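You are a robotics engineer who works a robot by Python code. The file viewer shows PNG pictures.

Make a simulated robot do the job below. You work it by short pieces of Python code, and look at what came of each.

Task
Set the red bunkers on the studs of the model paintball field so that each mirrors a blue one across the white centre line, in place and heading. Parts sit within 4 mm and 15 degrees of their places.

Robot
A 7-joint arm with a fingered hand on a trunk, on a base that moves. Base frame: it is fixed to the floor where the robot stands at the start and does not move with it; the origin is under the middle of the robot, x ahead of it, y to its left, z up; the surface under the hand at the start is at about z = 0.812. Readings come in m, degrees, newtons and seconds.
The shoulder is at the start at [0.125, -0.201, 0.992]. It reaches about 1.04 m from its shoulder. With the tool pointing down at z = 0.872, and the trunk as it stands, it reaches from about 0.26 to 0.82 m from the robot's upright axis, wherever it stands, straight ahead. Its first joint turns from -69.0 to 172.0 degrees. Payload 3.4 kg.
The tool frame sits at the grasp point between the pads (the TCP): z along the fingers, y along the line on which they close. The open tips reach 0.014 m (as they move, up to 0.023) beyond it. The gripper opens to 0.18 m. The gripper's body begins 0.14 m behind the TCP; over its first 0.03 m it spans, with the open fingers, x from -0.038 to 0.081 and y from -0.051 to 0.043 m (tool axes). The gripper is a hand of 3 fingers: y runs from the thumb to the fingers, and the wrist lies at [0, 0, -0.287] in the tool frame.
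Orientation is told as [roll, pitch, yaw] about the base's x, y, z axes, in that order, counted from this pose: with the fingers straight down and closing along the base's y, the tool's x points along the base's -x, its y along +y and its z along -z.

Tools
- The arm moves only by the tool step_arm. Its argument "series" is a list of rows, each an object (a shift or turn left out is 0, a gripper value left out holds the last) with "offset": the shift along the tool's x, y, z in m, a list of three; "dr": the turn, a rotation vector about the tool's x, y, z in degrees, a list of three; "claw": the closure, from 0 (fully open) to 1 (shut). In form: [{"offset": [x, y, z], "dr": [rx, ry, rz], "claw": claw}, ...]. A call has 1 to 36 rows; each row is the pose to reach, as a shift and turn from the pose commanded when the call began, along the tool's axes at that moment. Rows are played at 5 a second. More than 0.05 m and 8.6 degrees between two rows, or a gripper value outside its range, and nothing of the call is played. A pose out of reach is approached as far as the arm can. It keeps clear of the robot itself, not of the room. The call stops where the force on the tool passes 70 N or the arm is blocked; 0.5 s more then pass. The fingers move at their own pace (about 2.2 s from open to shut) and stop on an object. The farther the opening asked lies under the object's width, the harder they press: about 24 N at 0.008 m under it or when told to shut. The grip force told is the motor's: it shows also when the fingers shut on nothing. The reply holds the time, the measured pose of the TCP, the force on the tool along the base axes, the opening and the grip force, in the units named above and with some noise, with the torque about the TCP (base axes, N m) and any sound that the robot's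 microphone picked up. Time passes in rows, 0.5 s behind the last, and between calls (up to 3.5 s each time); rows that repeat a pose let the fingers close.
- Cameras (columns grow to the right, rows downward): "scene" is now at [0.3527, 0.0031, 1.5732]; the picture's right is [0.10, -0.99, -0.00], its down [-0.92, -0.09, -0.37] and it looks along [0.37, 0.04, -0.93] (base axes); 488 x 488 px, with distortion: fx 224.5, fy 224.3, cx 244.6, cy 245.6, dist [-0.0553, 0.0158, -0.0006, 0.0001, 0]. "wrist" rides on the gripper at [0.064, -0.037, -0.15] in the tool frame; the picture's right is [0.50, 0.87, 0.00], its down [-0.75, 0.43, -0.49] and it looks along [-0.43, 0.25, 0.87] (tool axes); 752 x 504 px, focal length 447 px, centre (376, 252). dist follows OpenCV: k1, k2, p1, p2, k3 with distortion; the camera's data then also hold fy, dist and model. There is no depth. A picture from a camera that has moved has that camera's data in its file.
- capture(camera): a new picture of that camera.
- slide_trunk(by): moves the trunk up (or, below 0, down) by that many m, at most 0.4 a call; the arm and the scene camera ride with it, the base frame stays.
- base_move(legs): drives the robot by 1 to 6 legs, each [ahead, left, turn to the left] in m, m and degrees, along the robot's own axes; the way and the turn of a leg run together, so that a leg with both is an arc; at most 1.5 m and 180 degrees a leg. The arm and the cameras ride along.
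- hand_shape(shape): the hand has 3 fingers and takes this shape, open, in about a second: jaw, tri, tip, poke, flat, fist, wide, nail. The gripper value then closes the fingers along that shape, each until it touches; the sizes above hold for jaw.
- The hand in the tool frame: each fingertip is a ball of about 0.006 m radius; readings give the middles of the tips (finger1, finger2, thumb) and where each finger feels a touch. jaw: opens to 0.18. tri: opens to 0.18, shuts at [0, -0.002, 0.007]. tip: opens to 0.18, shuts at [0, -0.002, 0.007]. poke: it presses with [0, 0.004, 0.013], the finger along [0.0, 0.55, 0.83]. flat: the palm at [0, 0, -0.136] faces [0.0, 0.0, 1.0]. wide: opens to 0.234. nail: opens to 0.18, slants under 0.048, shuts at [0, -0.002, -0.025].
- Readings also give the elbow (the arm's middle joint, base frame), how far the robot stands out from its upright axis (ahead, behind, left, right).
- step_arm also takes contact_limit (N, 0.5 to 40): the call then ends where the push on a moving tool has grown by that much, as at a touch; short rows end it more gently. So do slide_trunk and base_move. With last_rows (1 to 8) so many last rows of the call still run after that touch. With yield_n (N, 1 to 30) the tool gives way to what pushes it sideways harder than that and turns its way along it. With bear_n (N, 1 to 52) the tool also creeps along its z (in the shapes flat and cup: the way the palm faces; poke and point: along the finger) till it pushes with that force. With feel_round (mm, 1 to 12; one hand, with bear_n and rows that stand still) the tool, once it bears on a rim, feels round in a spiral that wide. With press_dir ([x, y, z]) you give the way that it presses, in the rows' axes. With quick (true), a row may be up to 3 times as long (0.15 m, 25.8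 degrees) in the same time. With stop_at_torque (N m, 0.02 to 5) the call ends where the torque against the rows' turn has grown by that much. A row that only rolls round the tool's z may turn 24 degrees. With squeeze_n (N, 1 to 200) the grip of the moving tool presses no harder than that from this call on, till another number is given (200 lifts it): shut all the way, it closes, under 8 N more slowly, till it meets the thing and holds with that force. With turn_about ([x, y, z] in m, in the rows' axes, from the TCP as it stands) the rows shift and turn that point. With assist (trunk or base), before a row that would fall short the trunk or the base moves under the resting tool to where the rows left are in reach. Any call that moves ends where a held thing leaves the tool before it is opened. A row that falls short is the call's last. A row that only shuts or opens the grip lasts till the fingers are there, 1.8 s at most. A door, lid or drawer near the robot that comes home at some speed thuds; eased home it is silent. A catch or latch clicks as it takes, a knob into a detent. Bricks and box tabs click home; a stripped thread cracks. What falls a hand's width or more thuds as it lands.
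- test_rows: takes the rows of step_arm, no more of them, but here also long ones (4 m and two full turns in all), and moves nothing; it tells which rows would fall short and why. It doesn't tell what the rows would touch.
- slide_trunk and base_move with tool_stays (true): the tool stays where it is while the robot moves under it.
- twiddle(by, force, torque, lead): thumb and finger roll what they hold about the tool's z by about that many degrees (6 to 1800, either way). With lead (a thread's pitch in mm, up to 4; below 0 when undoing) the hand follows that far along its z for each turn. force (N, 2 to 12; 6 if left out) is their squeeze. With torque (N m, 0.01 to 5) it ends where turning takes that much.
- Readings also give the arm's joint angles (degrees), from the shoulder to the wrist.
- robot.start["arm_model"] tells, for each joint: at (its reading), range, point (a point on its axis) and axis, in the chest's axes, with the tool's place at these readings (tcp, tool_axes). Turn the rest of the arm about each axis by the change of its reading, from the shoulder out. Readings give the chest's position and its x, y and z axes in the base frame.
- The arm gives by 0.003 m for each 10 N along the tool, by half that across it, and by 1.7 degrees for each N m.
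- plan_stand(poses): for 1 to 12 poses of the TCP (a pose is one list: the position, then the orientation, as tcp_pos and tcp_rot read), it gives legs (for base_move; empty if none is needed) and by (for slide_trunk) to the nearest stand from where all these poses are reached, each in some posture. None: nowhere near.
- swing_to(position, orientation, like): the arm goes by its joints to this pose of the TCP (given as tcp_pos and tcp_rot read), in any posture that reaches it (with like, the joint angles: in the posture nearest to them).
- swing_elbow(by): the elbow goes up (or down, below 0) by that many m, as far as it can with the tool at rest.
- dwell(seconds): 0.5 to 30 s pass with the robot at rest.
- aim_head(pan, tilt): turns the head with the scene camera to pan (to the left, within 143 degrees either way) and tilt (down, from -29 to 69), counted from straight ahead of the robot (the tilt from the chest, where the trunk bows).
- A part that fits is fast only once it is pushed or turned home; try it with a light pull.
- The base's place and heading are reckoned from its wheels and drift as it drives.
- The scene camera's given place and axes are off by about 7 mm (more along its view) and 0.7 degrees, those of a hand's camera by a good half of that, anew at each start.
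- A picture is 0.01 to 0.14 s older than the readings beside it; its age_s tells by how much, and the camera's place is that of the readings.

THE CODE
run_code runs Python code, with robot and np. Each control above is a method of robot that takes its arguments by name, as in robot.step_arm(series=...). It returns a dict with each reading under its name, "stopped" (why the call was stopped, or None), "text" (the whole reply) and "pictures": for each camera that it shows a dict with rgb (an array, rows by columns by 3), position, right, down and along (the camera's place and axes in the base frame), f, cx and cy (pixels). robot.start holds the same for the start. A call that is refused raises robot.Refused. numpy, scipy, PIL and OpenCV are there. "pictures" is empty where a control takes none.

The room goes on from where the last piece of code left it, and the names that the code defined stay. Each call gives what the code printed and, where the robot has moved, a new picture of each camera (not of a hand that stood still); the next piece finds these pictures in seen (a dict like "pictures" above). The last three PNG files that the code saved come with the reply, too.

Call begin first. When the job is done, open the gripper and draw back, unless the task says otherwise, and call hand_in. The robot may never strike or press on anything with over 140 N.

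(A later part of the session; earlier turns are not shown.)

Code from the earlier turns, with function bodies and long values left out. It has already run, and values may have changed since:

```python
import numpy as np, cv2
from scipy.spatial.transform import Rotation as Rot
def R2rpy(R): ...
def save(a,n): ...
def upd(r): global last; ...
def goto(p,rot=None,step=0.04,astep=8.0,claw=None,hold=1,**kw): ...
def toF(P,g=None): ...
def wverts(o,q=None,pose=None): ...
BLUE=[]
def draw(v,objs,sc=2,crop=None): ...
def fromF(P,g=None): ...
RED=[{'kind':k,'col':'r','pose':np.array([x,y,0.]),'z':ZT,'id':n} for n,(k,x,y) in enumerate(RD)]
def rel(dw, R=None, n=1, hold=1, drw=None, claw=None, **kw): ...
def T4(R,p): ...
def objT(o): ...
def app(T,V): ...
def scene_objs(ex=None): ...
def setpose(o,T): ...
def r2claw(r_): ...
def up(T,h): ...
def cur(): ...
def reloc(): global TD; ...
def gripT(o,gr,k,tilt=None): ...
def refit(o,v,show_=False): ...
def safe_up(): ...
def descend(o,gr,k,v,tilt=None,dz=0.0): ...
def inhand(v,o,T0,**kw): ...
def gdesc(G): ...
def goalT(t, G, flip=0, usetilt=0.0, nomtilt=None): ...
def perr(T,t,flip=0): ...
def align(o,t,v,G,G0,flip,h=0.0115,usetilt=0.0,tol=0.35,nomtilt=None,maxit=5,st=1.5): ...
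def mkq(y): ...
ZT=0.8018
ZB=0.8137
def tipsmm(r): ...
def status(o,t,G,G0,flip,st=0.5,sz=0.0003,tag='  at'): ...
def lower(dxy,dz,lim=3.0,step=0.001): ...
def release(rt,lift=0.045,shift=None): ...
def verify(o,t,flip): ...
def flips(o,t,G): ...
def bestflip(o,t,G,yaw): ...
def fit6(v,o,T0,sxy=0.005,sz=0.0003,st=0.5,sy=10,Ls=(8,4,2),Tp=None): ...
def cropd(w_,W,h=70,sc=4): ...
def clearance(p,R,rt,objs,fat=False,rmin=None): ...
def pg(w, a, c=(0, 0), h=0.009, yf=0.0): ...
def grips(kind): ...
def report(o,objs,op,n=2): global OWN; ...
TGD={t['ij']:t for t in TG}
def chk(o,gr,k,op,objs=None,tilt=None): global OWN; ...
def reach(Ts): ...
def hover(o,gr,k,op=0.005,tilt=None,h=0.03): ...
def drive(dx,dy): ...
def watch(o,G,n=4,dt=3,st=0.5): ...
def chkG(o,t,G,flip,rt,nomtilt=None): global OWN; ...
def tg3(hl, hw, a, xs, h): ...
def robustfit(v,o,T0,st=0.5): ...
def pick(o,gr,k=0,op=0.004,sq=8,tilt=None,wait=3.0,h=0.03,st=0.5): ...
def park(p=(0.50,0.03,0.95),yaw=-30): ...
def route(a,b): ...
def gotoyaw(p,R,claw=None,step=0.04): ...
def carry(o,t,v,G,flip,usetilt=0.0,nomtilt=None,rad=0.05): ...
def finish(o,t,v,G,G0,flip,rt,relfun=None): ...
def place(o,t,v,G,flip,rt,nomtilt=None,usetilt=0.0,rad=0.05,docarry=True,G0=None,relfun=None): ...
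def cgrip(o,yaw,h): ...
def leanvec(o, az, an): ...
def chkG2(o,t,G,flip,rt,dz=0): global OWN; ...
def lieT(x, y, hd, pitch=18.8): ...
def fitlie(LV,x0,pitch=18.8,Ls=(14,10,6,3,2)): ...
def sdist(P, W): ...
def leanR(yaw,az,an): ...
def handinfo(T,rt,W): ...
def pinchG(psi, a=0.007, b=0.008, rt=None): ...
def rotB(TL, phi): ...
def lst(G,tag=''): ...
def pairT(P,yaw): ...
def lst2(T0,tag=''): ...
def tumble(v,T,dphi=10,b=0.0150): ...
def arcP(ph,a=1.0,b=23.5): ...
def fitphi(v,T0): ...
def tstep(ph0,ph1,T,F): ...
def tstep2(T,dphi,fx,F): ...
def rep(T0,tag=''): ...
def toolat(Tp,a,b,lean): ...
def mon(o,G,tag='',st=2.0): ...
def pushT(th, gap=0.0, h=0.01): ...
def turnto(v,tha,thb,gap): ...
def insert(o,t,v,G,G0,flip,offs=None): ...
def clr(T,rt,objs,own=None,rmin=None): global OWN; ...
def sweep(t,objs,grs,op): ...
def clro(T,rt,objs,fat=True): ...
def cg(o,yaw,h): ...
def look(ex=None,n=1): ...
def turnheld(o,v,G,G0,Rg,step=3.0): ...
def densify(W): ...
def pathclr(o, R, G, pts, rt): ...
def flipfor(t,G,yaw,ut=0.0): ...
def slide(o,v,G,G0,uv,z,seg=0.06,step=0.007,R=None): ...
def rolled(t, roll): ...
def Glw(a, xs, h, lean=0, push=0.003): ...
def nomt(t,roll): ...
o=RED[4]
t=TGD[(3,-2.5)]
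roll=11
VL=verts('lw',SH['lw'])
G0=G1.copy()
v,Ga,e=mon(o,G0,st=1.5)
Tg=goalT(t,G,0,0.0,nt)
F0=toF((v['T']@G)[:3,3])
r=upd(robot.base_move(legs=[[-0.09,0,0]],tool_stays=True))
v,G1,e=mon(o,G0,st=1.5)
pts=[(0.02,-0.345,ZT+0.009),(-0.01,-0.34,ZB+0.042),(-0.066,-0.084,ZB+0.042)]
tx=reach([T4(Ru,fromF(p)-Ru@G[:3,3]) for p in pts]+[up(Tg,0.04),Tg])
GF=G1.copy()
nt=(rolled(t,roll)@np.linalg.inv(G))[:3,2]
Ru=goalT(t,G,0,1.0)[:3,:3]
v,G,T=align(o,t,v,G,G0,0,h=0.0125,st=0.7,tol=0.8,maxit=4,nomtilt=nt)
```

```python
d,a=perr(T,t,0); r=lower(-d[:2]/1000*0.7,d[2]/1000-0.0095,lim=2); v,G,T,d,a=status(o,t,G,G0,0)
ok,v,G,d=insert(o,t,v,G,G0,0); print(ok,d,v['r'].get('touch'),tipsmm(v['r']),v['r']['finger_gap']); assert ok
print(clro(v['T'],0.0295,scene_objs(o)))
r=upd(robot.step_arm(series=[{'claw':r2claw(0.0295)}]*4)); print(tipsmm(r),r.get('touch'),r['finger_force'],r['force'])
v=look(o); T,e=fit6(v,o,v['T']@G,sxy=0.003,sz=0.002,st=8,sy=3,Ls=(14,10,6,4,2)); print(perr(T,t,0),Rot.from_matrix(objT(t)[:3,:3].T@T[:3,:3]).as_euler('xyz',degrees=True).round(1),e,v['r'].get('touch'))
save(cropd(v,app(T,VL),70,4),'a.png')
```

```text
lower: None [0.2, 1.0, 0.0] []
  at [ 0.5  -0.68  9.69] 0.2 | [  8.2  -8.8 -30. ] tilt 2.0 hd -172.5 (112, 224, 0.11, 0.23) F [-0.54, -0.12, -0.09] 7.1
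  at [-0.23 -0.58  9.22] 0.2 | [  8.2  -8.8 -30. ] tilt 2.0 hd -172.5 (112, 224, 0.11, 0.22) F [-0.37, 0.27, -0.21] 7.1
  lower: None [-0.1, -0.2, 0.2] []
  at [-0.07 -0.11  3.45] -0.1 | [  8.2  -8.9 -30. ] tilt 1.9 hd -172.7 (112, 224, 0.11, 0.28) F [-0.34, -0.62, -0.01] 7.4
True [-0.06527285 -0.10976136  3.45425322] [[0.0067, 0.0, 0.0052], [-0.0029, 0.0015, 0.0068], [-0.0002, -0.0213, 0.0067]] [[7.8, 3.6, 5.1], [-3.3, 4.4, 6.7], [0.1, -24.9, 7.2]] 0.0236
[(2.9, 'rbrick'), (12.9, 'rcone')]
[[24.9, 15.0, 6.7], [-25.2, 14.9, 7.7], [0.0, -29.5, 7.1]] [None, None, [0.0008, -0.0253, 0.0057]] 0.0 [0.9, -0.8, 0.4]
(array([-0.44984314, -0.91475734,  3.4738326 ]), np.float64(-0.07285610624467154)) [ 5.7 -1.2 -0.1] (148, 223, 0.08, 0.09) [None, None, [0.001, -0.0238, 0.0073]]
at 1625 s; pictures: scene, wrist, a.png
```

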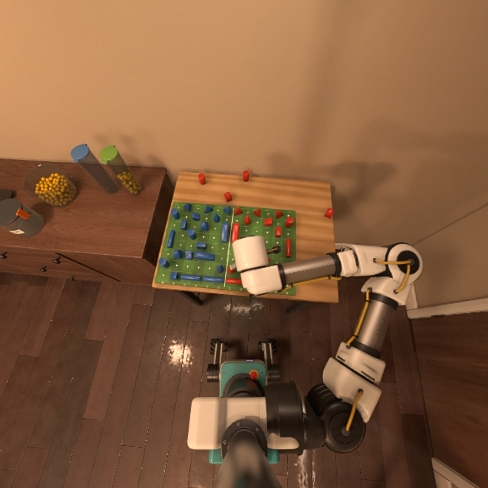

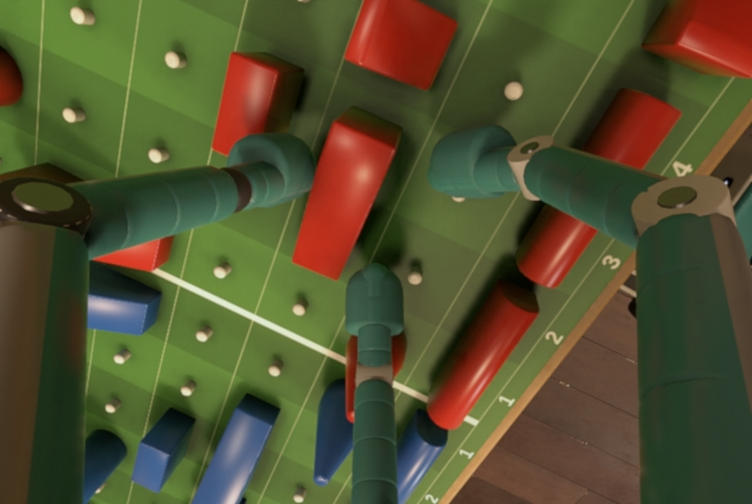

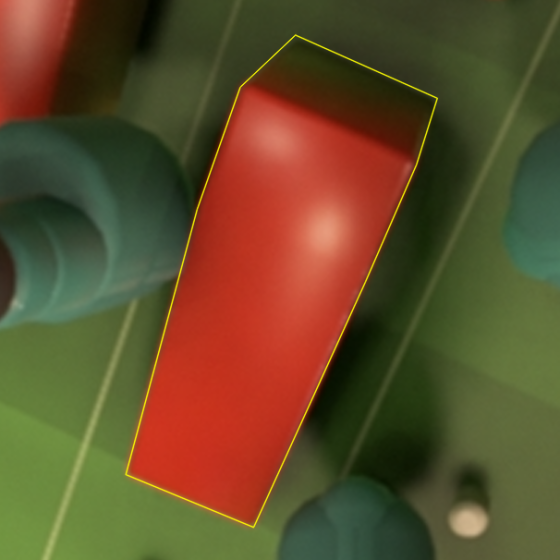

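```python
eY=objT(t)[:3,1]
r=rel(eY*0.0015+[0,0,0.008],n=5); print(r.get('touch'),r['force']); r=rel([0,0,0.04],n=8)
v=verify(o,t,0); T,e=fit6(v,o,objT(o),sxy=0.003,sz=0.003,st=5,sy=8,Ls=(6,4,2)); print(perr(T,t,0),Rot.from_matrix(objT(t)[:3,:3].T@T[:3,:3]).as_euler('xyz',degrees=True).round(1),e)
save(draw(v,[b for b in RED+BLUE if not b.get('held')],2),'a.png')
o=RED[5]; t=TGD[(3,-5)]
for a in (0,90,180,270):
    gr=pg(0.013,a,h=0.022,yf=-0.005); T=gripT(o,gr,0)
    print(a,R2rpy(T[:3,:3]).round(),clr(T,gr[2]+0.003,scene_objs(o),None,0.008),reach([up(T,0.06),T])[:40],(toF(T[:3,3])*1000).round())
T=gripT(t,pg(0.013,0,h=0.022,yf=-0.005),0); print('   place',R2rpy(T[:3,:3]).round(),clro(T,0.037,scene_objs(o)),clr(T,0.037,scene_objs(o),t,0.008),reach([up(T,0.06),T])[:140])
```

```text
None [-0.2, -0.6, -0.4]
  placed (3, -2.5) [-0.22  0.41  0.  ] -0.2 (152, 183, 0.04, 0.07)
(array([-0.27535041,  0.35720449,  0.20161906]), np.float64(-0.27395924277607264)) [-0.  -0.4 -0.3] (151, 183, 0.04, 0.06)
0 [   0.    0. -115.] (50.0, None, 105) would fall short: row 14, 15, 16 (row 14 [ 192. -410.  831.]
90 [  0.   0. -25.] (50.0, None, 100) every row is in reach [ 182. -387.  831.]
180 [ 0.  0. 65.] (50.0, None, 126) every row is in reach [ 159. -397.  831.]
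270 [  0.   0. 155.] (50.0, None, 88) would fall short: row 5, 6, 7, 8, 9 (row [ 169. -420.  831.]
   place [ 0.  0. 85.] [(16.9, 'rsw'), (23.9, 'rlog')] (4.8, 'stud', 362) every row is in reach
at 1629 s; pictures: scene, wrist, a.png
```

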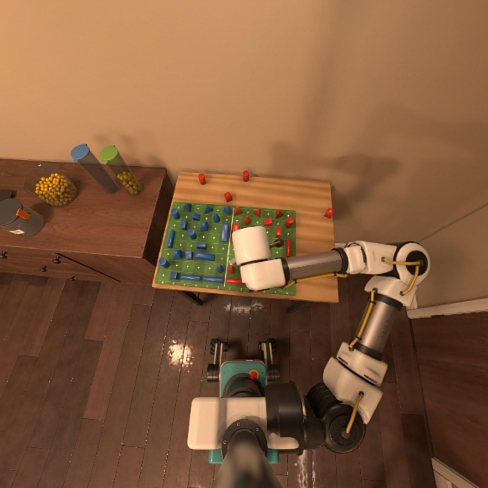

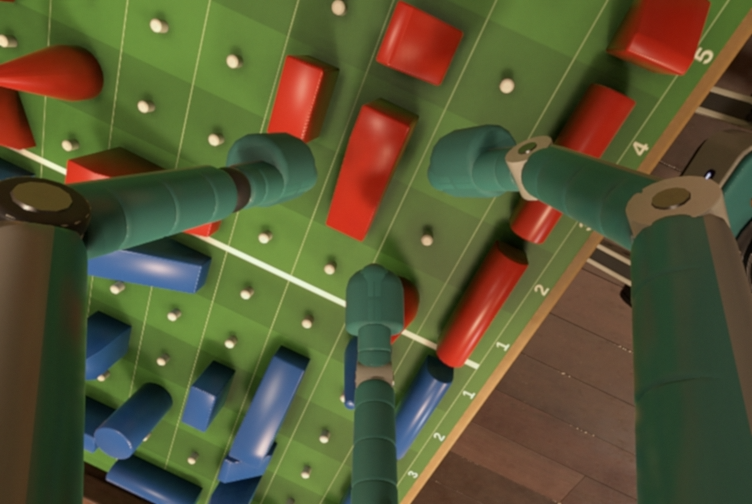

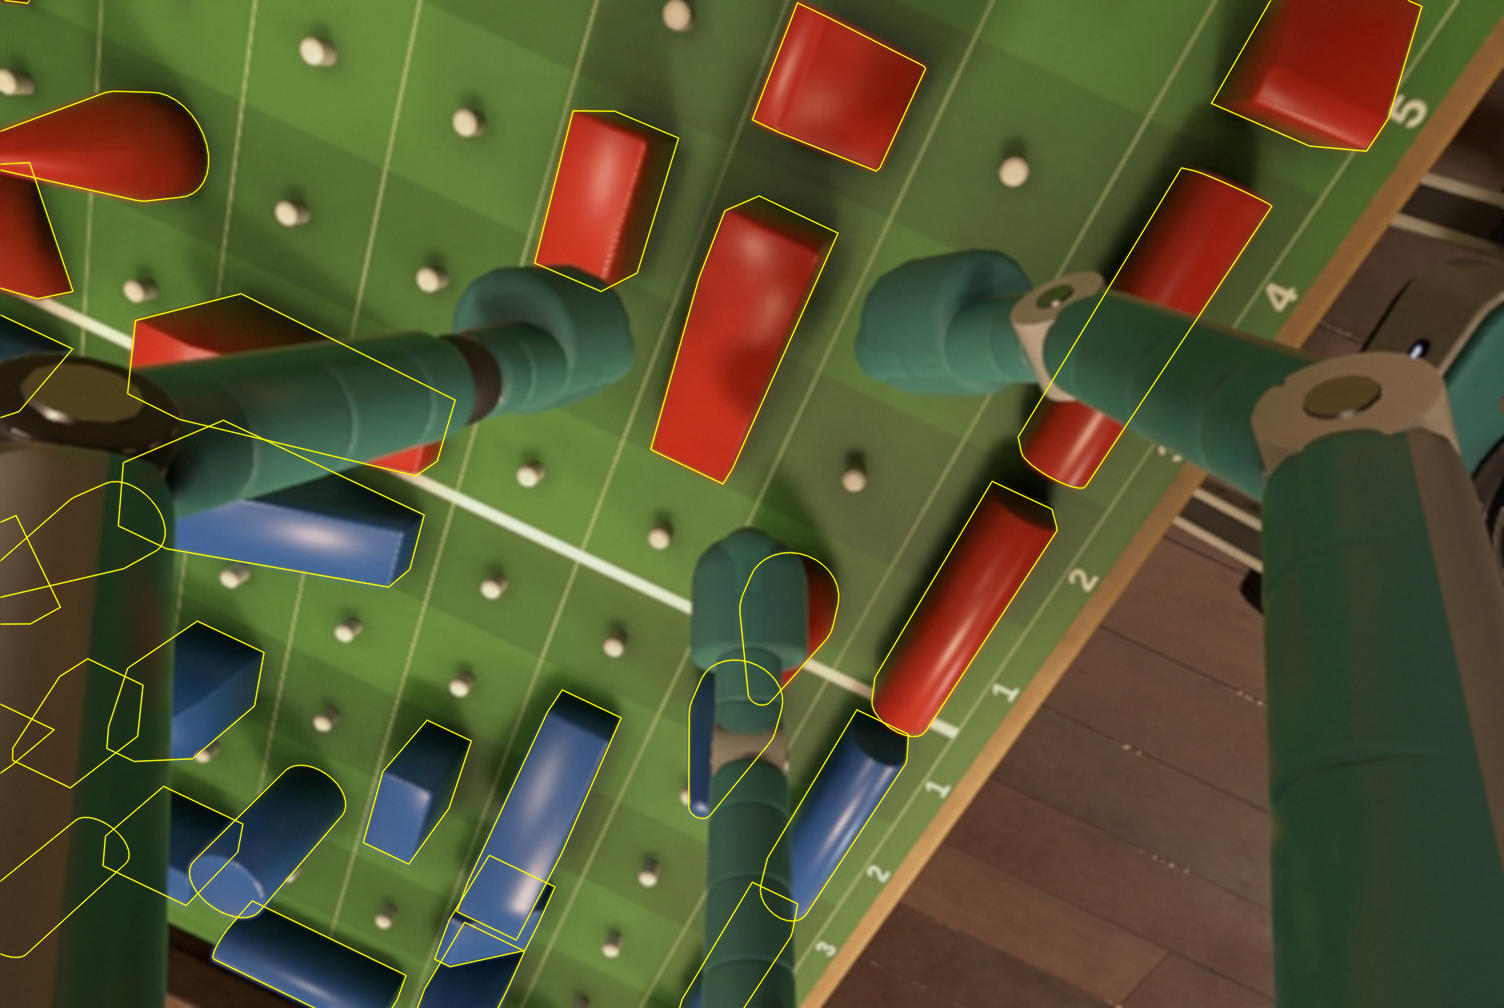

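```python
gr=(90,np.zeros(2),0.022,0.012)
r=goto(cur()[0]+[0.03,-0.05,0.03],[0,0,50])
v=hover(o,gr,0,op=0.004); v,r=descend(o,gr,0,v); assert not r['stopped']; refit(o,v); print(v['r']['joint angles'])
r=upd(robot.step_arm(series=[{'claw':r2claw(0.0235)}]*2)); print(tipsmm(r),r.get('touch'))
d=fromF([0.150,-0.350,0])-np.r_[o['pose'][:2],0]; d[2]=0
r=rel(d,n=16,contact_limit=4); print(r['stopped'])
o['pose'][:2]+=d[:2]*0.94; r=release(0.028,lift=0.045); v=look(o,2); T,e=robustfit(v,o,objT(o),0.3); setpose(o,T); print(e,toF(T[:3,3]),np.degrees(o['pose'][2]))
save(cropd(v,wverts(o),70,4),'a.png')
```

```text
part 5 moved [-1.33  0.97] -0.6 (83, 113, 0.11, 0.04) studs 1 lm 0 dp [-0.1  0.3  0.1]
  part 5 moved [ 0.5  -1.25] -0.9 (87, 146, 0.07, 0.04) studs 0 lm 0 dp [0. 0. 0.]
  off [ 1.6 -0.  29.7] tips r [25.8 26.1 25.8]
  down: stop None off [-2.4 -1.6  0.8] None
  part 5 moved [ 0.41 -0.21] 0.5 (88, 169, 0.42, 0.35) studs 0 lm 0 dp [0. 0. 0.]
[113.0, 45.5, -90.5, 75.6, 93.6, -95.8, -33.0]
[[19.4, 11.8, 6.4], [-21.7, 10.5, 6.3], [-0.4, -24.0, 7.0]] None
None
  open [[24.3, 13.1, 6.8], [-25.3, 13.9, 7.3], [0.7, -28.3, 6.6]] None
(109, 135, 0.34, 0.12) [ 0.1496427  -0.35378497  0.80180484] 164.11754639928242
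at 1646 s; pictures: scene, wrist, a.png
```

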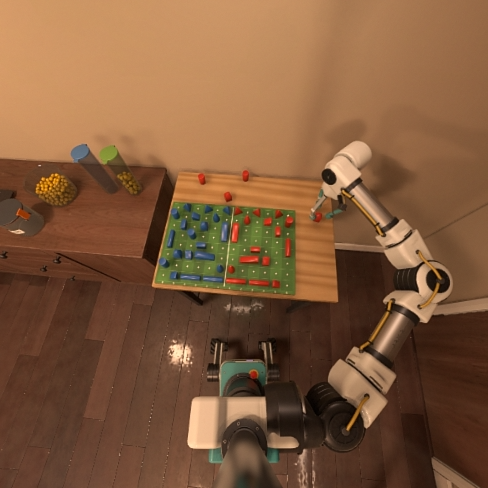

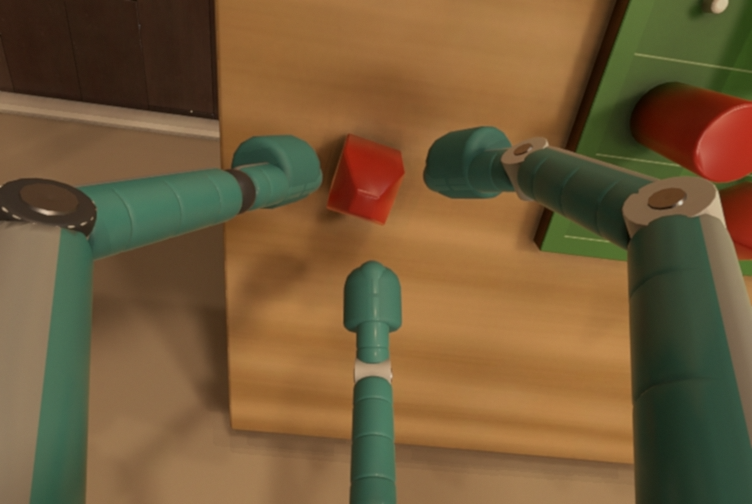

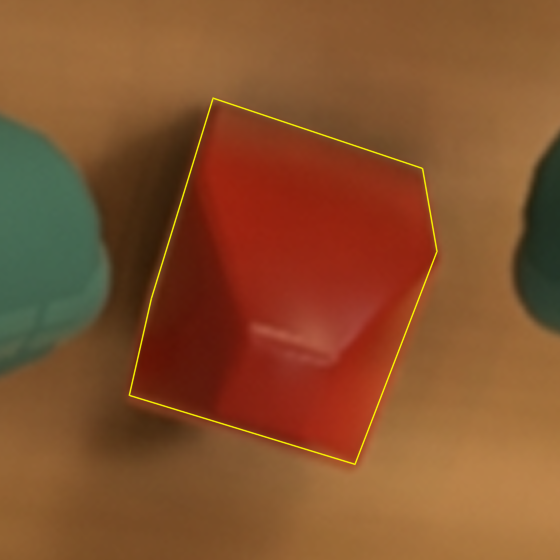

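```python
gr=pg(0.013,180,h=0.021,yf=-0.005); T=gripT(o,gr,0); print(R2rpy(T[:3,:3]).round(),clr(T,gr[2]+0.003,scene_objs(o),None,0.008))
v,G,ok=pick(o,gr,0,op=0.003,sq=6); G0=G.copy()
v,GF,e=mon(o,G0,st=2.0); FF=v['r']['finger_force']
```

```text
[ 0.  0. 74.] (34.8, 'board', 150)
  part 5 moved [-0.38 -1.9 ] 0.2 (70, 112, 0.27, 0.43) studs 15 lm 11 dp [-0.7  0.2 -0.3]
  part 5 moved [ 0.06 -0.41] -0.6 (90, 141, 0.18, 0.49) studs 7 lm 5 dp [-0.8 -0.5 -1.1]
  off [-0.1 -0.5 30.9] tips r [39.  40.  39.4]
  down: stop None off [0.3 0.7 0.2] None
  part 5 moved [-0.28  1.  ] -0.6 (86, 165, 0.33, 0.23) studs 2 lm 3 dp [-0.9 -0.1 -0. ]
  shut [[17.4, 9.9, 7.7], [-18.3, 9.8, 7.0], [0.1, -17.0, 7.4]] 6.1 [True, True, True]
  lower: stopped in row 5: the force on the tool changed by as much as was asked; the commanded pose now lies on the row's line, as far along as the tool got [-0.1, -0.3, 2.3] []
  grip [  0.6   1.2 -27.4] tilt 0.3 hd 89.5 (62, 162, 0.11, 0.35) [0.29, -0.54, 1.75] dp [-0.8 -0.5  0.3]
  hold [  0.4   1.5 -27.4] tilt 0.5 hd 90.5 (68, 162, 0.16, 0.29) [[17.2, 10.7, 7.5], [-18.5, 10.7, 7.4], [0.1, -17.0, 7.4]] 6.3
  hold [  0.4   1.6 -27.4] tilt 0.6 hd 90.8 (69, 162, 0.15, 0.21) [[17.2, 10.7, 7.5], [-18.5, 10.7, 7.4], [0.1, -17.0, 7.4]] 5.8
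  drift 0.11 OK
 [ -0.    1.8 -26.4] tilt 1.8 hd 90.6 (71, 163, 0.22, 0.19) 5.7 tips [[9.7, 17.2, 18.5], [9.3, -18.5, 18.8], [-18.2, 0.3, 19.6]] touch [[9.4, 13.3, 19.0], [9.2, -14.1, 19.4], [-13.1, -0.3, 19.8]]
at 1668 s; pictures: scene, wrist, a.png
```

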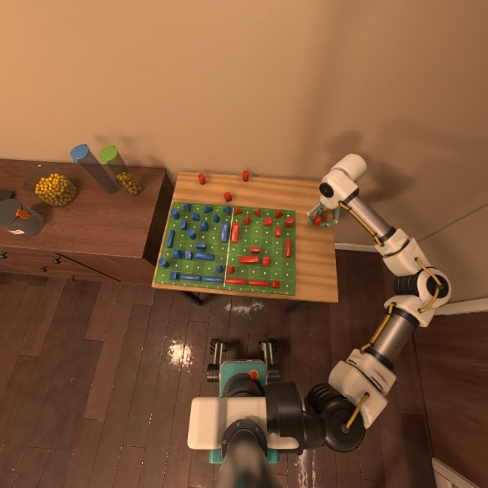

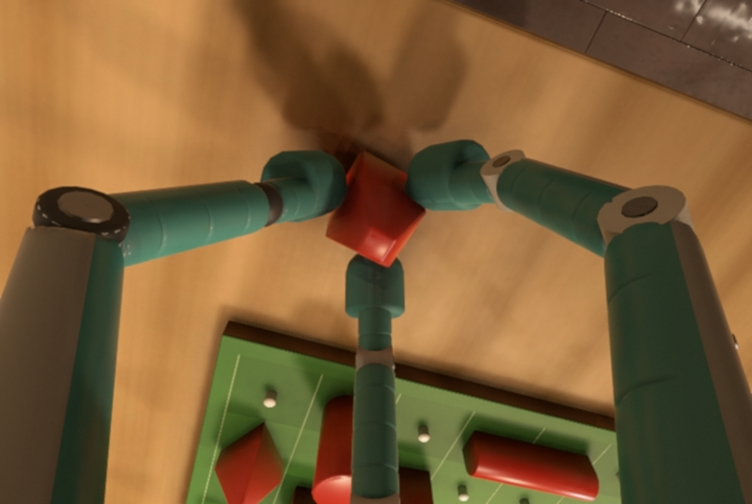

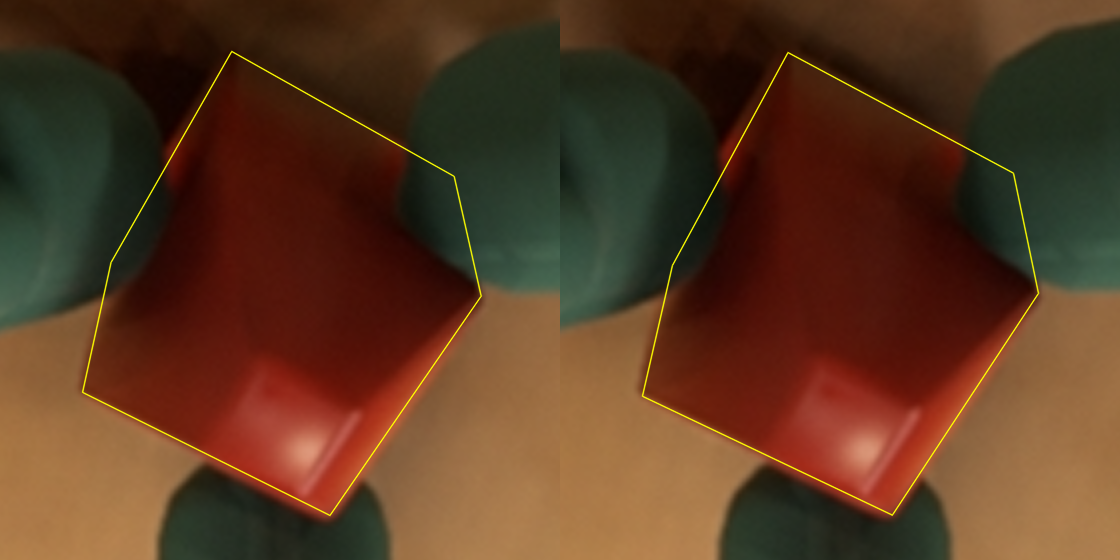

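```python
for f_ in (0,90,180,270):
    Tg=goalT(t,G,f_); print(f_,R2rpy(Tg[:3,:3]).round(),clro(Tg,0.0205,scene_objs(o)),clro(Tg,0.0245,scene_objs(o)),clr(Tg,0.0245,[],t),reach([up(Tg,0.04),Tg])[:50])
t6=TGD[(6,-3)]
for f_ in (0,90,180,270):
    Tg=goalT(t6,G,f_); print(f_,R2rpy(Tg[:3,:3]).round(),clro(Tg,0.0205,scene_objs(o)),clro(Tg,0.0245,scene_objs(o)),clr(Tg,0.0245,[],t6),reach([up(Tg,0.04),Tg])[:50])
```

```text
0 [ -0.  -0. -96.] [(-7.1, 'rsw'), (8.7, 'rlog')] [(-8.7, 'rsw'), (5.7, 'rlog')] (4.0, 'stud', 366) every row is in reach
90 [-0. -0. -6.] [(9.7, 'rsw'), (17.6, 'rlog')] [(10.1, 'rsw'), (17.3, 'rlog')] (3.9, 'stud', 358) every row is in reach
180 [-0. -0. 84.] [(-3.3, 'rsw'), (22.7, 'rlog')] [(-3.6, 'rsw'), (22.6, 'rlog')] (3.9, 'stud', 348) every row is in reach
270 [ -0.  -0. 174.] [(-10.4, 'rsw'), (11.9, 'rlog')] [(-13.6, 'rsw'), (9.8, 'rlog')] (4.0, 'stud', 328) would fall short: row 7, 8 (row 7: joint 6, 7 at i
0 [ -0.  -0. -96.] [(9.1, 'rcone'), (9.2, 'rsw')] [(6.2, 'rsw'), (6.3, 'rcone')] (4.0, 'stud', 240) every row is in reach
90 [-0. -0. -6.] [(9.9, 'rcone'), (19.6, 'rsw')] [(7.0, 'rcone'), (19.7, 'rsw')] (3.9, 'stud', 232) every row is in reach
180 [-0. -0. 84.] [(17.7, 'rsw'), (20.5, 'rcone')] [(17.7, 'rsw'), (19.7, 'rcone')] (3.9, 'stud', 222) every row is in reach
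270 [ -0.  -0. 174.] [(8.0, 'rsw'), (19.2, 'rcone')] [(5.5, 'rsw'), (18.2, 'rcone')] (4.0, 'stud', 202) would fall short: row 6, 7, 8 (row 6: joint 7 at i
at 1668 s; pictures: scene, wrist
```

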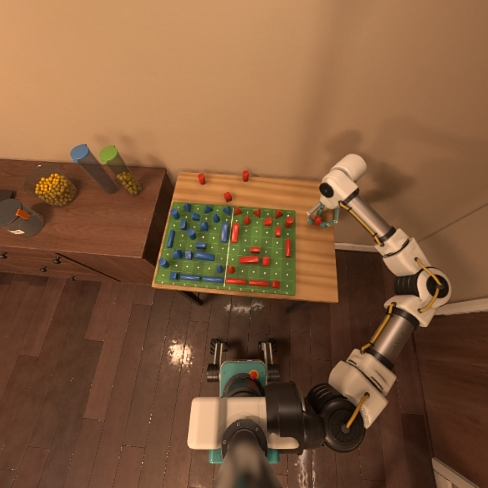

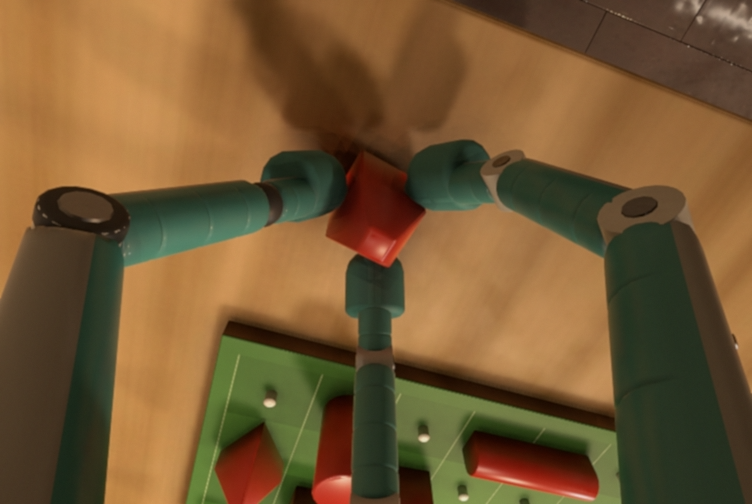

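```python
def release(rt,lift=0.045,shift=None):
    for k_ in range(3):
        r=upd(robot.step_arm(series=[{'claw':r2claw(rt+0.002*k_)}]*3)); print('  open',tipsmm(r),r.get('touch'))
        if sum(a is not None for a in (r.get('touch') or []))<2: break
    else: raise AssertionError('still held')
    return rel([0,0,lift],n=int(lift/0.008),hold=1)
f_=90; Rg=goalT(t,G,f_)[:3,:3]
pts=[(0.0,-0.345,ZT+0.007),(-0.068,-0.32,ZB+0.024),(-0.068,-0.2,ZB+0.024),(-0.063,-0.189,ZB+0.014)]
pc=pathclr(o,Rg,G,pts,0.0205); print(pc); assert min(a[0][0] for a in pc)>5
tx=reach([T4(Rg,fromF(p)-Rg@G[:3,3]) for p in pts]); print(tx); assert tx.startswith('every')
v,G=slide(o,v,G,G0,pts[0][:2],pts[0][2],seg=0.08)
v,G=turnheld(o,v,G,G0,Rg)
for p in pts[1:3]: v,G=slide(o,v,G,G0,p[:2],p[2],seg=0.13,step=0.008)
ok,v,G=place(o,t,v,G,f_,0.0255,docarry=False,G0=G0)
```

```text
[((63.5, 'rlog'), 297), ((15.2, 'rlog'), 365), ((10.3, 'rsw'), 360)]
every row is in reach
   [  50. -345.    5.] [ -0.    1.7 -25.9] tilt 2.2 hd 89.8 (76, 163, 0.42, 0.1) 5.6
   [  -0. -347.   10.] [ -0.4   1.  -25.2] tilt 1.4 hd 90.1 (79, 164, 0.48, 0.25) 6.3
   turned [ 0. -0. 24.] [ -0.3   1.1 -25.5] tilt 1.0 hd 90.1 (86, 164, 0.32, 0.21) 6.0
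   turned [-0.  0. -6.] [ -0.1   1.7 -26.1] tilt 1.9 hd 89.4 (77, 164, 0.08, 0.06) 5.8
   [ -69. -320.   37.] [ -0.4   1.  -25.2] tilt 0.8 hd 89.9 (79, 165, 0.26, 0.25) 6.2
   [ -68. -201.   39.] [ -0.9   0.8 -24.4] tilt 0.2 hd 89.3 (80, 166, 0.22, 0.38) 5.6
  align [ 0.51  0.38 12.92] -0.4 | [  0.4   1.8 -27.3] tilt 0.5 hd 88.9 (73, 162, 0.25, 0.59) studs 11 6.2
  lower: None [-0.1, 0.4, -0.6] []
  at [-0.44  0.5   8.98] -0.4 | [  0.4   1.9 -27.3] tilt 0.7 hd 88.9 (82, 162, 0.21, 0.57) F [0.09, -0.16, -0.07] 5.9
  lower: None [0.0, 0.1, -0.2] []
  at [-0.38  0.35  2.41] 0.2 | [  0.5   1.6 -27.3] tilt 0.6 hd 89.5 (79, 163, 0.33, 0.73) F [0.38, 0.13, -0.23] 6.2
  lower: stopped in row 6: the force on the tool changed by as much as was asked; the commanded pose now lies on the row's line, as far along as the tool got [0.6, 0.2, 1.4] []
  at [-0.25 -0.45 -0.8 ] -0.2 | [  0.6   1.5 -27.3] tilt 0.5 hd 89.2 (82, 163, 0.4, 0.89) F [0.0, -0.01, 1.82] 5.8
  open [[22.1, 13.3, 7.2], [-22.1, 12.8, 6.6], [0.0, -25.5, 7.1]] None
  placed (3, -5) [-0.7 -0.3  0. ] -0.3 (112, 131, 0.08, 0.43)
at 1700 s; pictures: scene, wrist, b.png
```

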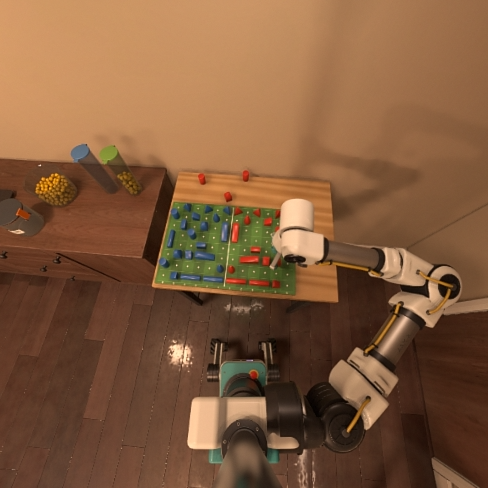

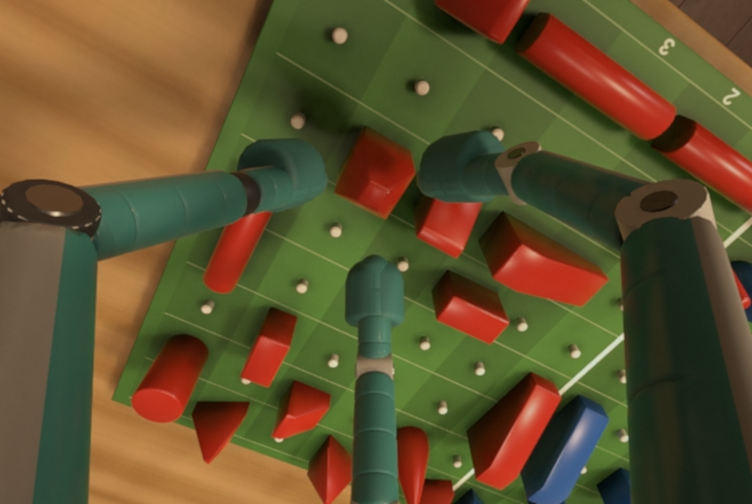

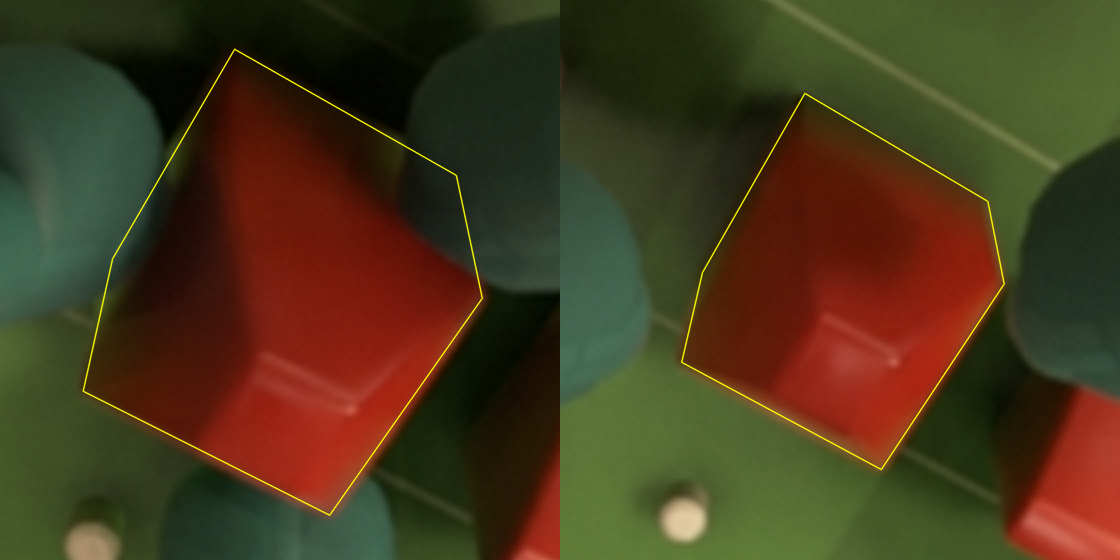

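```python
r=park((0.43,-0.09,0.945),-30); r=upd(robot.step_arm(series=[{'claw':0.5}]*3)); print(r['joint angles'])
bx=r['robot x, y, heading']; r=upd(robot.base_move(legs=[[0.028-bx[0],0.218-bx[1],0]])); print(r['stopped'],r['robot x, y, heading'],r['tcp_pos']); reloc(); reloc()
o=RED[6]; t=TGD[(6,-3)]
for a in (0,90,180,270):
    gr=(a,np.array([np.cos(np.radians(a)),np.sin(np.radians(a))])*-0.001,0.0215,0.021); T=gripT(o,gr,0)
    print(a,R2rpy(T[:3,:3]).round(),clr(T,0.026,scene_objs(o)),reach([up(T,0.06),T])[:40])
```

```text
[124.5, 49.2, -79.2, 121.0, 113.9, -104.4, 15.9]
None [0.0287, 0.2207, -0.4] [0.5676, 0.0501, 0.9454]
reloc 18 0.11 [-0.4 -0.3  0.6  1.3  2.4  2.7] TD [ 1.1 -0.2  0. ] 0.28
reloc 19 0.1 [ 0.1  0.4  0.3  3.2  2.6 -0. ] TD [1.2 0.2 0. ] 0.28
0 [  0.   0. -67.] (3.7, 'board', 78) every row is in reach
90 [ 0.  0. 23.] (0.4, 'board', 85) every row is in reach
180 [  0.   0. 113.] (3.3, 'board', 51) every row is in reach
270 [   0.    0. -157.] (13.0, 'board', 68) every row is in reach
at 1707 s; pictures: scene, wrist
```

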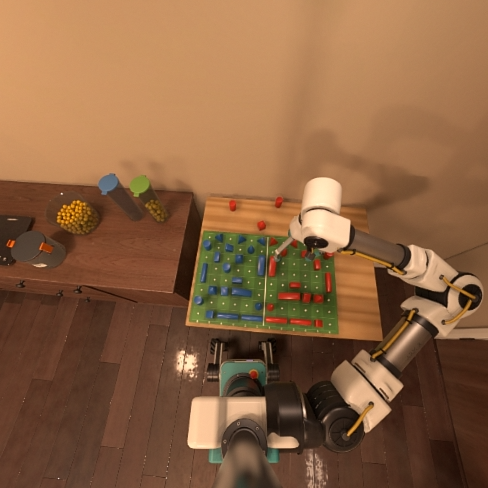

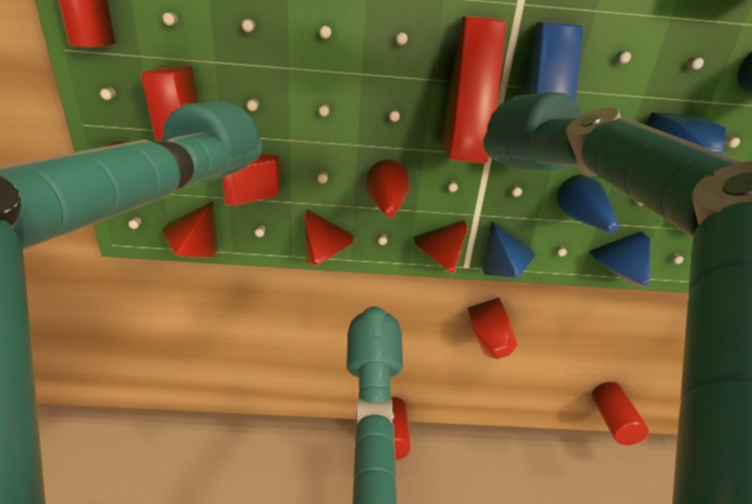

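```python
gr=(0,np.array([0.001,0]),0.0215,0.022); T=gripT(o,gr,0); print(clr(T,0.0255,scene_objs(o)))
v,G,ok=pick(o,gr,0,op=0.004,sq=6); G0=G.copy()
v,GF,e=mon(o,G0,st=1.0); FF=v['r']['finger_force']
f_=bestflip(o,t,G,-6); Tg=goalT(t,G,f_); Rg=Tg[:3,:3]; print(f_,R2rpy(Rg).round(),clro(Tg,0.0255,scene_objs(o)))
F0=toF((v['T']@G)[:3,3])
print(pathclr(o,v['T'][:3,:3],G,[F0,(0.245,0.0,ZT+0.007),(0.235,-0.125,ZT+0.007)],0.021))
pts=[(0.235,-0.125,ZT+0.007),(0.21,-0.125,ZB+0.049),(0.08,-0.12,ZB+0.049),(0.06,-0.108,ZB+0.049),(0.06,-0.108,ZB+0.015)]
print(pathclr(o,Rg,G,pts,0.021),reach([T4(Rg,fromF(p)-Rg@G[:3,3]) for p in pts]+[Tg]))
```

```text
(3.4, 'board', 80)
  part 6 moved [-0.12  0.99] 1.9 (81, 110, 0.27, 0.16) studs 2 lm 5 dp [-0.6 -1.   0.9]
  part 6 moved [-0.15 -0.54] -0.3 (71, 138, 0.09, 0.25) studs 1 lm 4 dp [-0.3 -2.   0.2]
  off [ 0.1  0.7 29.8] tips r [25.7 25.1 26.1]
  down: stop None off [-0.3 -0.2 -1.6] None
  part 6 moved [-0.37 -0.58] -2.5 (77, 163, 0.11, 0.04) studs 1 lm 2 dp [ 0.3 -0.9 -1.9]
  shut [[18.0, 9.9, 6.6], [-18.6, 9.7, 6.9], [-0.6, -13.8, 7.3]] 5.7 [True, True, True]
  lower: stopped in row 5: the force on the tool changed by as much as was asked; the commanded pose now lies on the row's line, as far along as the tool got [0.8, -1.1, 1.4] []
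  grip [ -1.    2.7 -27.6] tilt 0.1 hd -91.9 (58, 162, 0.12, 0.19) [-0.12, -0.24, 1.12] dp [-0.6 -1.4 -3.5]
  hold [ -1.2   2.5 -27.6] tilt 0.3 hd -91.9 (62, 162, 0.12, 0.21) [[16.7, 9.8, 7.1], [-18.6, 9.7, 6.9], [0.4, -14.1, 7.1]] 5.9
  hold [ -1.2   2.5 -27.6] tilt 0.4 hd -92.3 (58, 162, 0.13, 0.23) [[16.7, 9.8, 7.1], [-18.6, 9.7, 6.9], [0.4, -14.1, 7.1]] 6.9
  drift 0.06 OK
 [ -1.6   2.1 -26.8] tilt 0.7 hd -92.8 (55, 163, 0.13, 0.16) 6.1 tips [[-6.7, -15.4, 19.8], [-8.3, 19.9, 19.9], [16.4, 2.1, 19.5]] touch [[-7.2, -11.5, 19.6], [-8.5, 15.0, 19.5], [12.1, 2.9, 19.5]]
270 [ 0.  0. -3.] [(5.4, 'rcone'), (16.2, 'rsw')]
[((12.3, 'bdor'), 55), ((31.8, 'rdor'), 55)]
[((31.3, 'rdor'), 62), ((10.3, 'part-rdor'), 87), ((27.8, 'rcone'), 217), ((16.3, 'rcone'), 237)] every row is in reach
at 1728 s; pictures: scene, wrist, a.png
```

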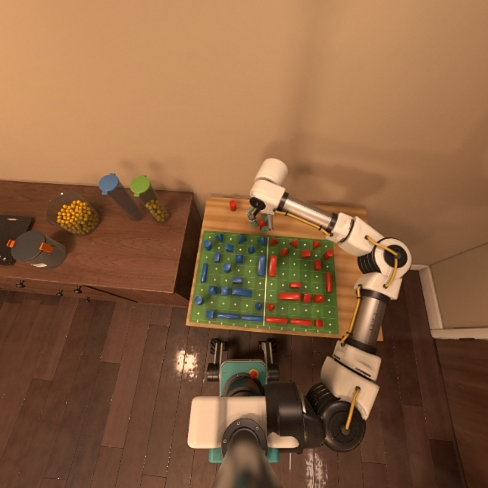

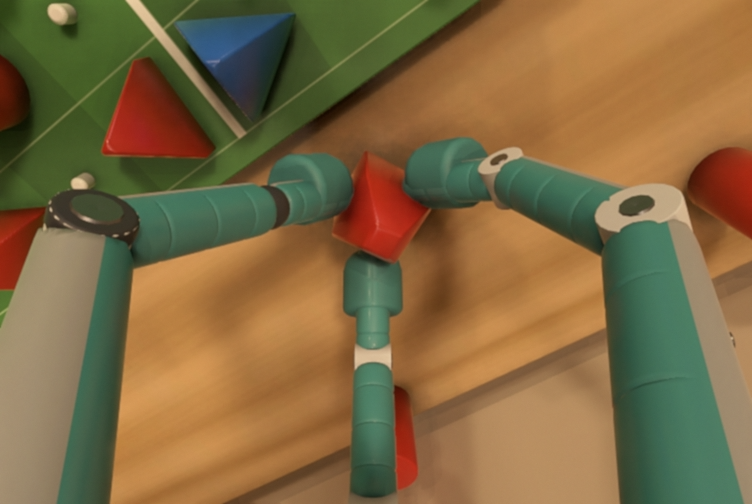

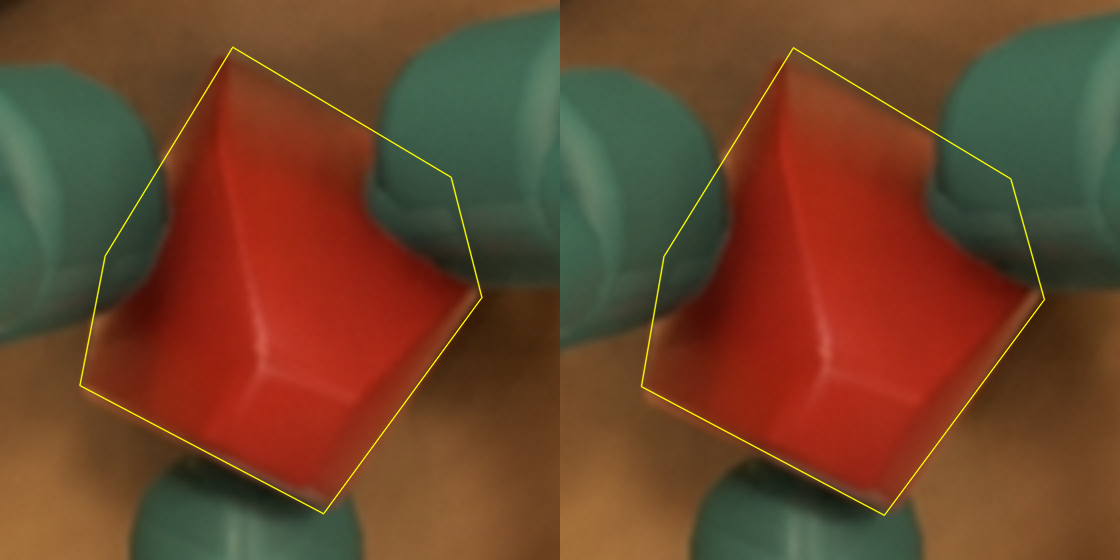

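```python
v=look(o,2); ra=G0[:3,3]-np.array([0.064,-0.037,-0.15]); G0[:3,3]+=ra/ra[2]*0.002
T,G,e=inhand(v,o,v['T']@G0,sxy=0.002,sz=0.0001,st=0.5,Ls=(4,2)); print(gdesc(G),e,[(app(np.linalg.inv(G),np.array([a]))[0]*1000).round(1).tolist() for a in v['r']['touch']]); G0=G.copy()
v,GF,e=mon(o,G0,st=1.0)
v,G=slide(o,v,G,G0,(0.245,0.0),ZT+0.007)
v,G=slide(o,v,G,G0,pts[0][:2],pts[0][2],seg=0.13)
v,G=turnheld(o,v,G,G0,Rg)
for p in pts[1:]: v,G=slide(o,v,G,G0,p[:2],p[2],seg=0.14,step=0.008)
ok,v,G=place(o,t,v,G,f_,0.0252,docarry=False,G0=G0)
```

```text
[ -0.3   3.  -29.6] tilt 0.6 hd -92.1 (64, 160, 0.2, 0.28) [[-6.0, -12.3, 23.3], [-6.8, 13.1, 22.6], [12.7, 0.9, 22.7]]
 [ -0.6   2.6 -28.6] tilt 1.1 hd -92.4 (63, 161, 0.14, 0.19) 6.3 tips [[-6.2, -16.2, 21.7], [-7.5, 19.0, 21.7], [17.0, 1.1, 21.2]] touch [[-7.4, -12.4, 22.0], [-7.7, 14.3, 22.2], [12.6, 1.2, 21.5]]
   [243.   0.  11.] [ -1.2   2.  -27.5] tilt 1.6 hd -93.0 (70, 162, 0.09, 0.22) 5.9
   [ 234. -125.    5.] [ -0.9   2.1 -27.4] tilt 1.5 hd -93.7 (51, 162, 0.12, 0.22) 6.2
   [ 234. -125.    9.] [ -1.    2.3 -27.7] tilt 1.4 hd -92.1 (50, 162, 0.05, 0.17) 6.0
   turned [  1.   0. -18.] [ -0.5   2.3 -28.4] tilt 1.1 hd -91.1 (74, 162, 0.38, 0.05) 6.1
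   turned [ 1.  0. -3.] [ -0.2   2.6 -28.9] tilt 1.0 hd -91.1 (70, 162, 0.36, -0.04) 6.0
   [ 211. -127.   63.] [ -0.3   2.4 -28.5] tilt 0.9 hd -89.6 (56, 161, 0.1, 0.01) 6.1
   [  78. -119.   63.] [ -0.2   2.9 -28.3] tilt 1.0 hd -89.7 (50, 161, 0.07, 0.01) 5.9
   [  60. -109.   61.] [ -0.2   2.6 -28.5] tilt 0.9 hd -92.7 (43, 161, 0.25, -0.0) 5.8
   [  59. -108.   29.] [ -0.7   2.5 -27.7] tilt 1.2 hd -90.2 (80, 162, 0.19, 0.14) 5.7
  align [ 0.22  0.39 12.9 ] 0.3 | [  0.    3.1 -29.5] tilt 0.8 hd -89.6 (81, 160, 0.2, 0.51) studs 14 6.2
  lower: None [-0.1, -0.4, -0.7] []
  at [0.15 0.31 9.54] 0.4 | [ -0.    3.1 -29.5] tilt 0.7 hd -89.6 (89, 161, 0.19, 0.54) F [0.3, 0.14, -0.28] 6.3
  lower: None [-0.2, -1.1, -0.1] []
  at [-0.01  0.22  2.57] 0.5 | [  0.    3.1 -29.5] tilt 0.7 hd -89.4 (97, 161, 0.25, 0.55) F [0.1, -0.64, -0.41] 6.1
  lower: stopped in row 5: the force on the tool changed by as much as was asked; the commanded pose now lies on the row's line, as far along as the tool got [0.0, -0.2, 1.4] []
  at [0.13 0.06 1.03] -0.1 | [  0.1   3.1 -29.5] tilt 0.6 hd -90.0 (98, 161, 0.26, 0.64) F [0.67, -0.81, 1.38] 6.4
  open [[21.3, 13.0, 7.7], [-22.6, 13.4, 6.5], [1.1, -25.1, 7.0]] None
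  placed (6, -3) [0.37 0.53 0.01] -1.2 (103, 128, 0.07, 0.55)
at 1765 s; pictures: scene, wrist, b.png
```

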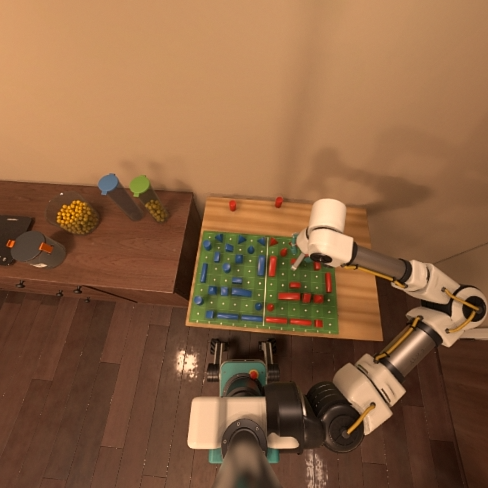

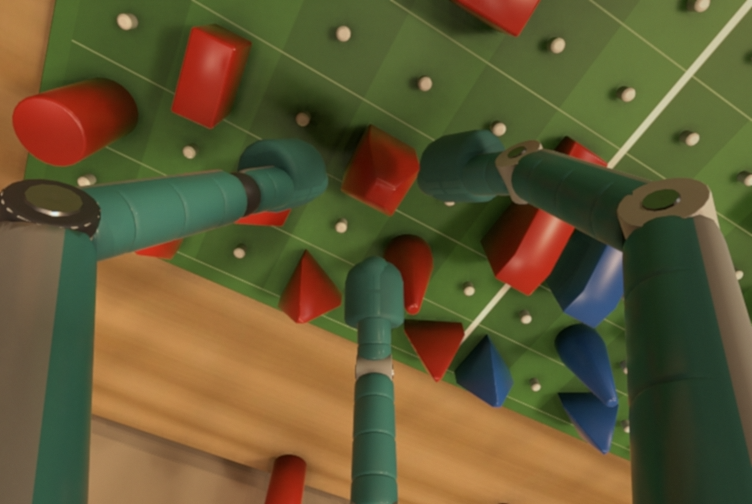

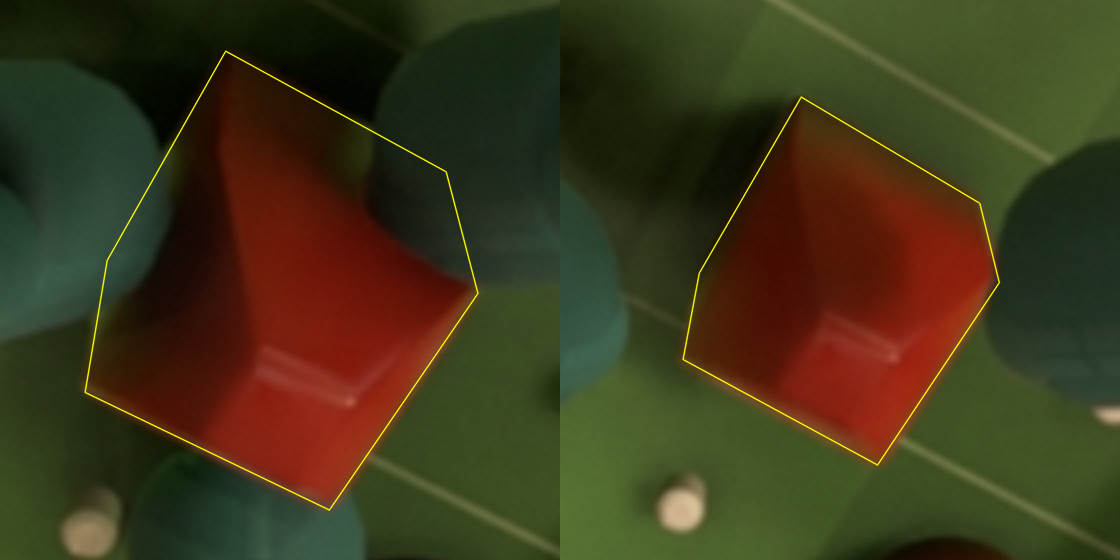

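```python
safe_up()
for i in (14,15):
    o=RED[i]
    for yaw in (25,-95):
        for an in (0,6,10,14):
            T=gripT(o,cg(o,yaw,0.014),0,leanvec(o,175,an)); print(i,yaw,an,clr(T,0.0235,scene_objs(o)),reach([up(T,0.06),T])[:50])
for ij in ((5,-4),(2,-6)):
    t=TGD[ij]; print(ij,[(yaw,clro(gripT(t,cg(t,yaw,0.027),0),0.0235,scene_objs(RED[14]))[0][0]) for yaw in range(-60,60,10)])
```

```text
14 25 0 (50.0, None, -26) every row is in reach
14 25 6 (50.0, None, 1) every row is in reach
14 25 10 (50.0, None, 7) every row is in reach
14 25 14 (50.0, None, 8) every row is in reach
14 -95 0 (50.0, None, -26) every row is in reach
14 -95 6 (50.0, None, 1) every row is in reach
14 -95 10 (50.0, None, 7) every row is in reach
14 -95 14 (50.0, None, 8) every row is in reach
15 25 0 (50.0, None, 6) every row is in reach
15 25 6 (50.0, None, 32) every row is in reach
15 25 10 (50.0, None, 38) every row is in reach
15 25 14 (50.0, None, 39) every row is in reach
15 -95 0 (50.0, None, 6) every row is in reach
15 -95 6 (50.0, None, 32) every row is in reach
15 -95 10 (50.0, None, 38) every row is in reach
15 -95 14 (50.0, None, 39) every row is in reach
(5, -4) [(-60, 9.4), (-50, 13.8), (-40, 8.8), (-30, 4.1), (-20, 0.2), (-10, -1.0), (0, 0.2), (10, -2.0), (20, -0.4), (30, -0.6), (40, 1.2), (50, 5.0)]
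(2, -6) [(-60, 18.2), (-50, 13.7), (-40, 9.8), (-30, 7.3), (-20, 7.8), (-10, 3.5), (0, -1.0), (10, -3.2), (20, -1.4), (30, 3.0), (40, 8.3), (50, 13.9)]
at 1766 s; pictures: scene, wrist
```

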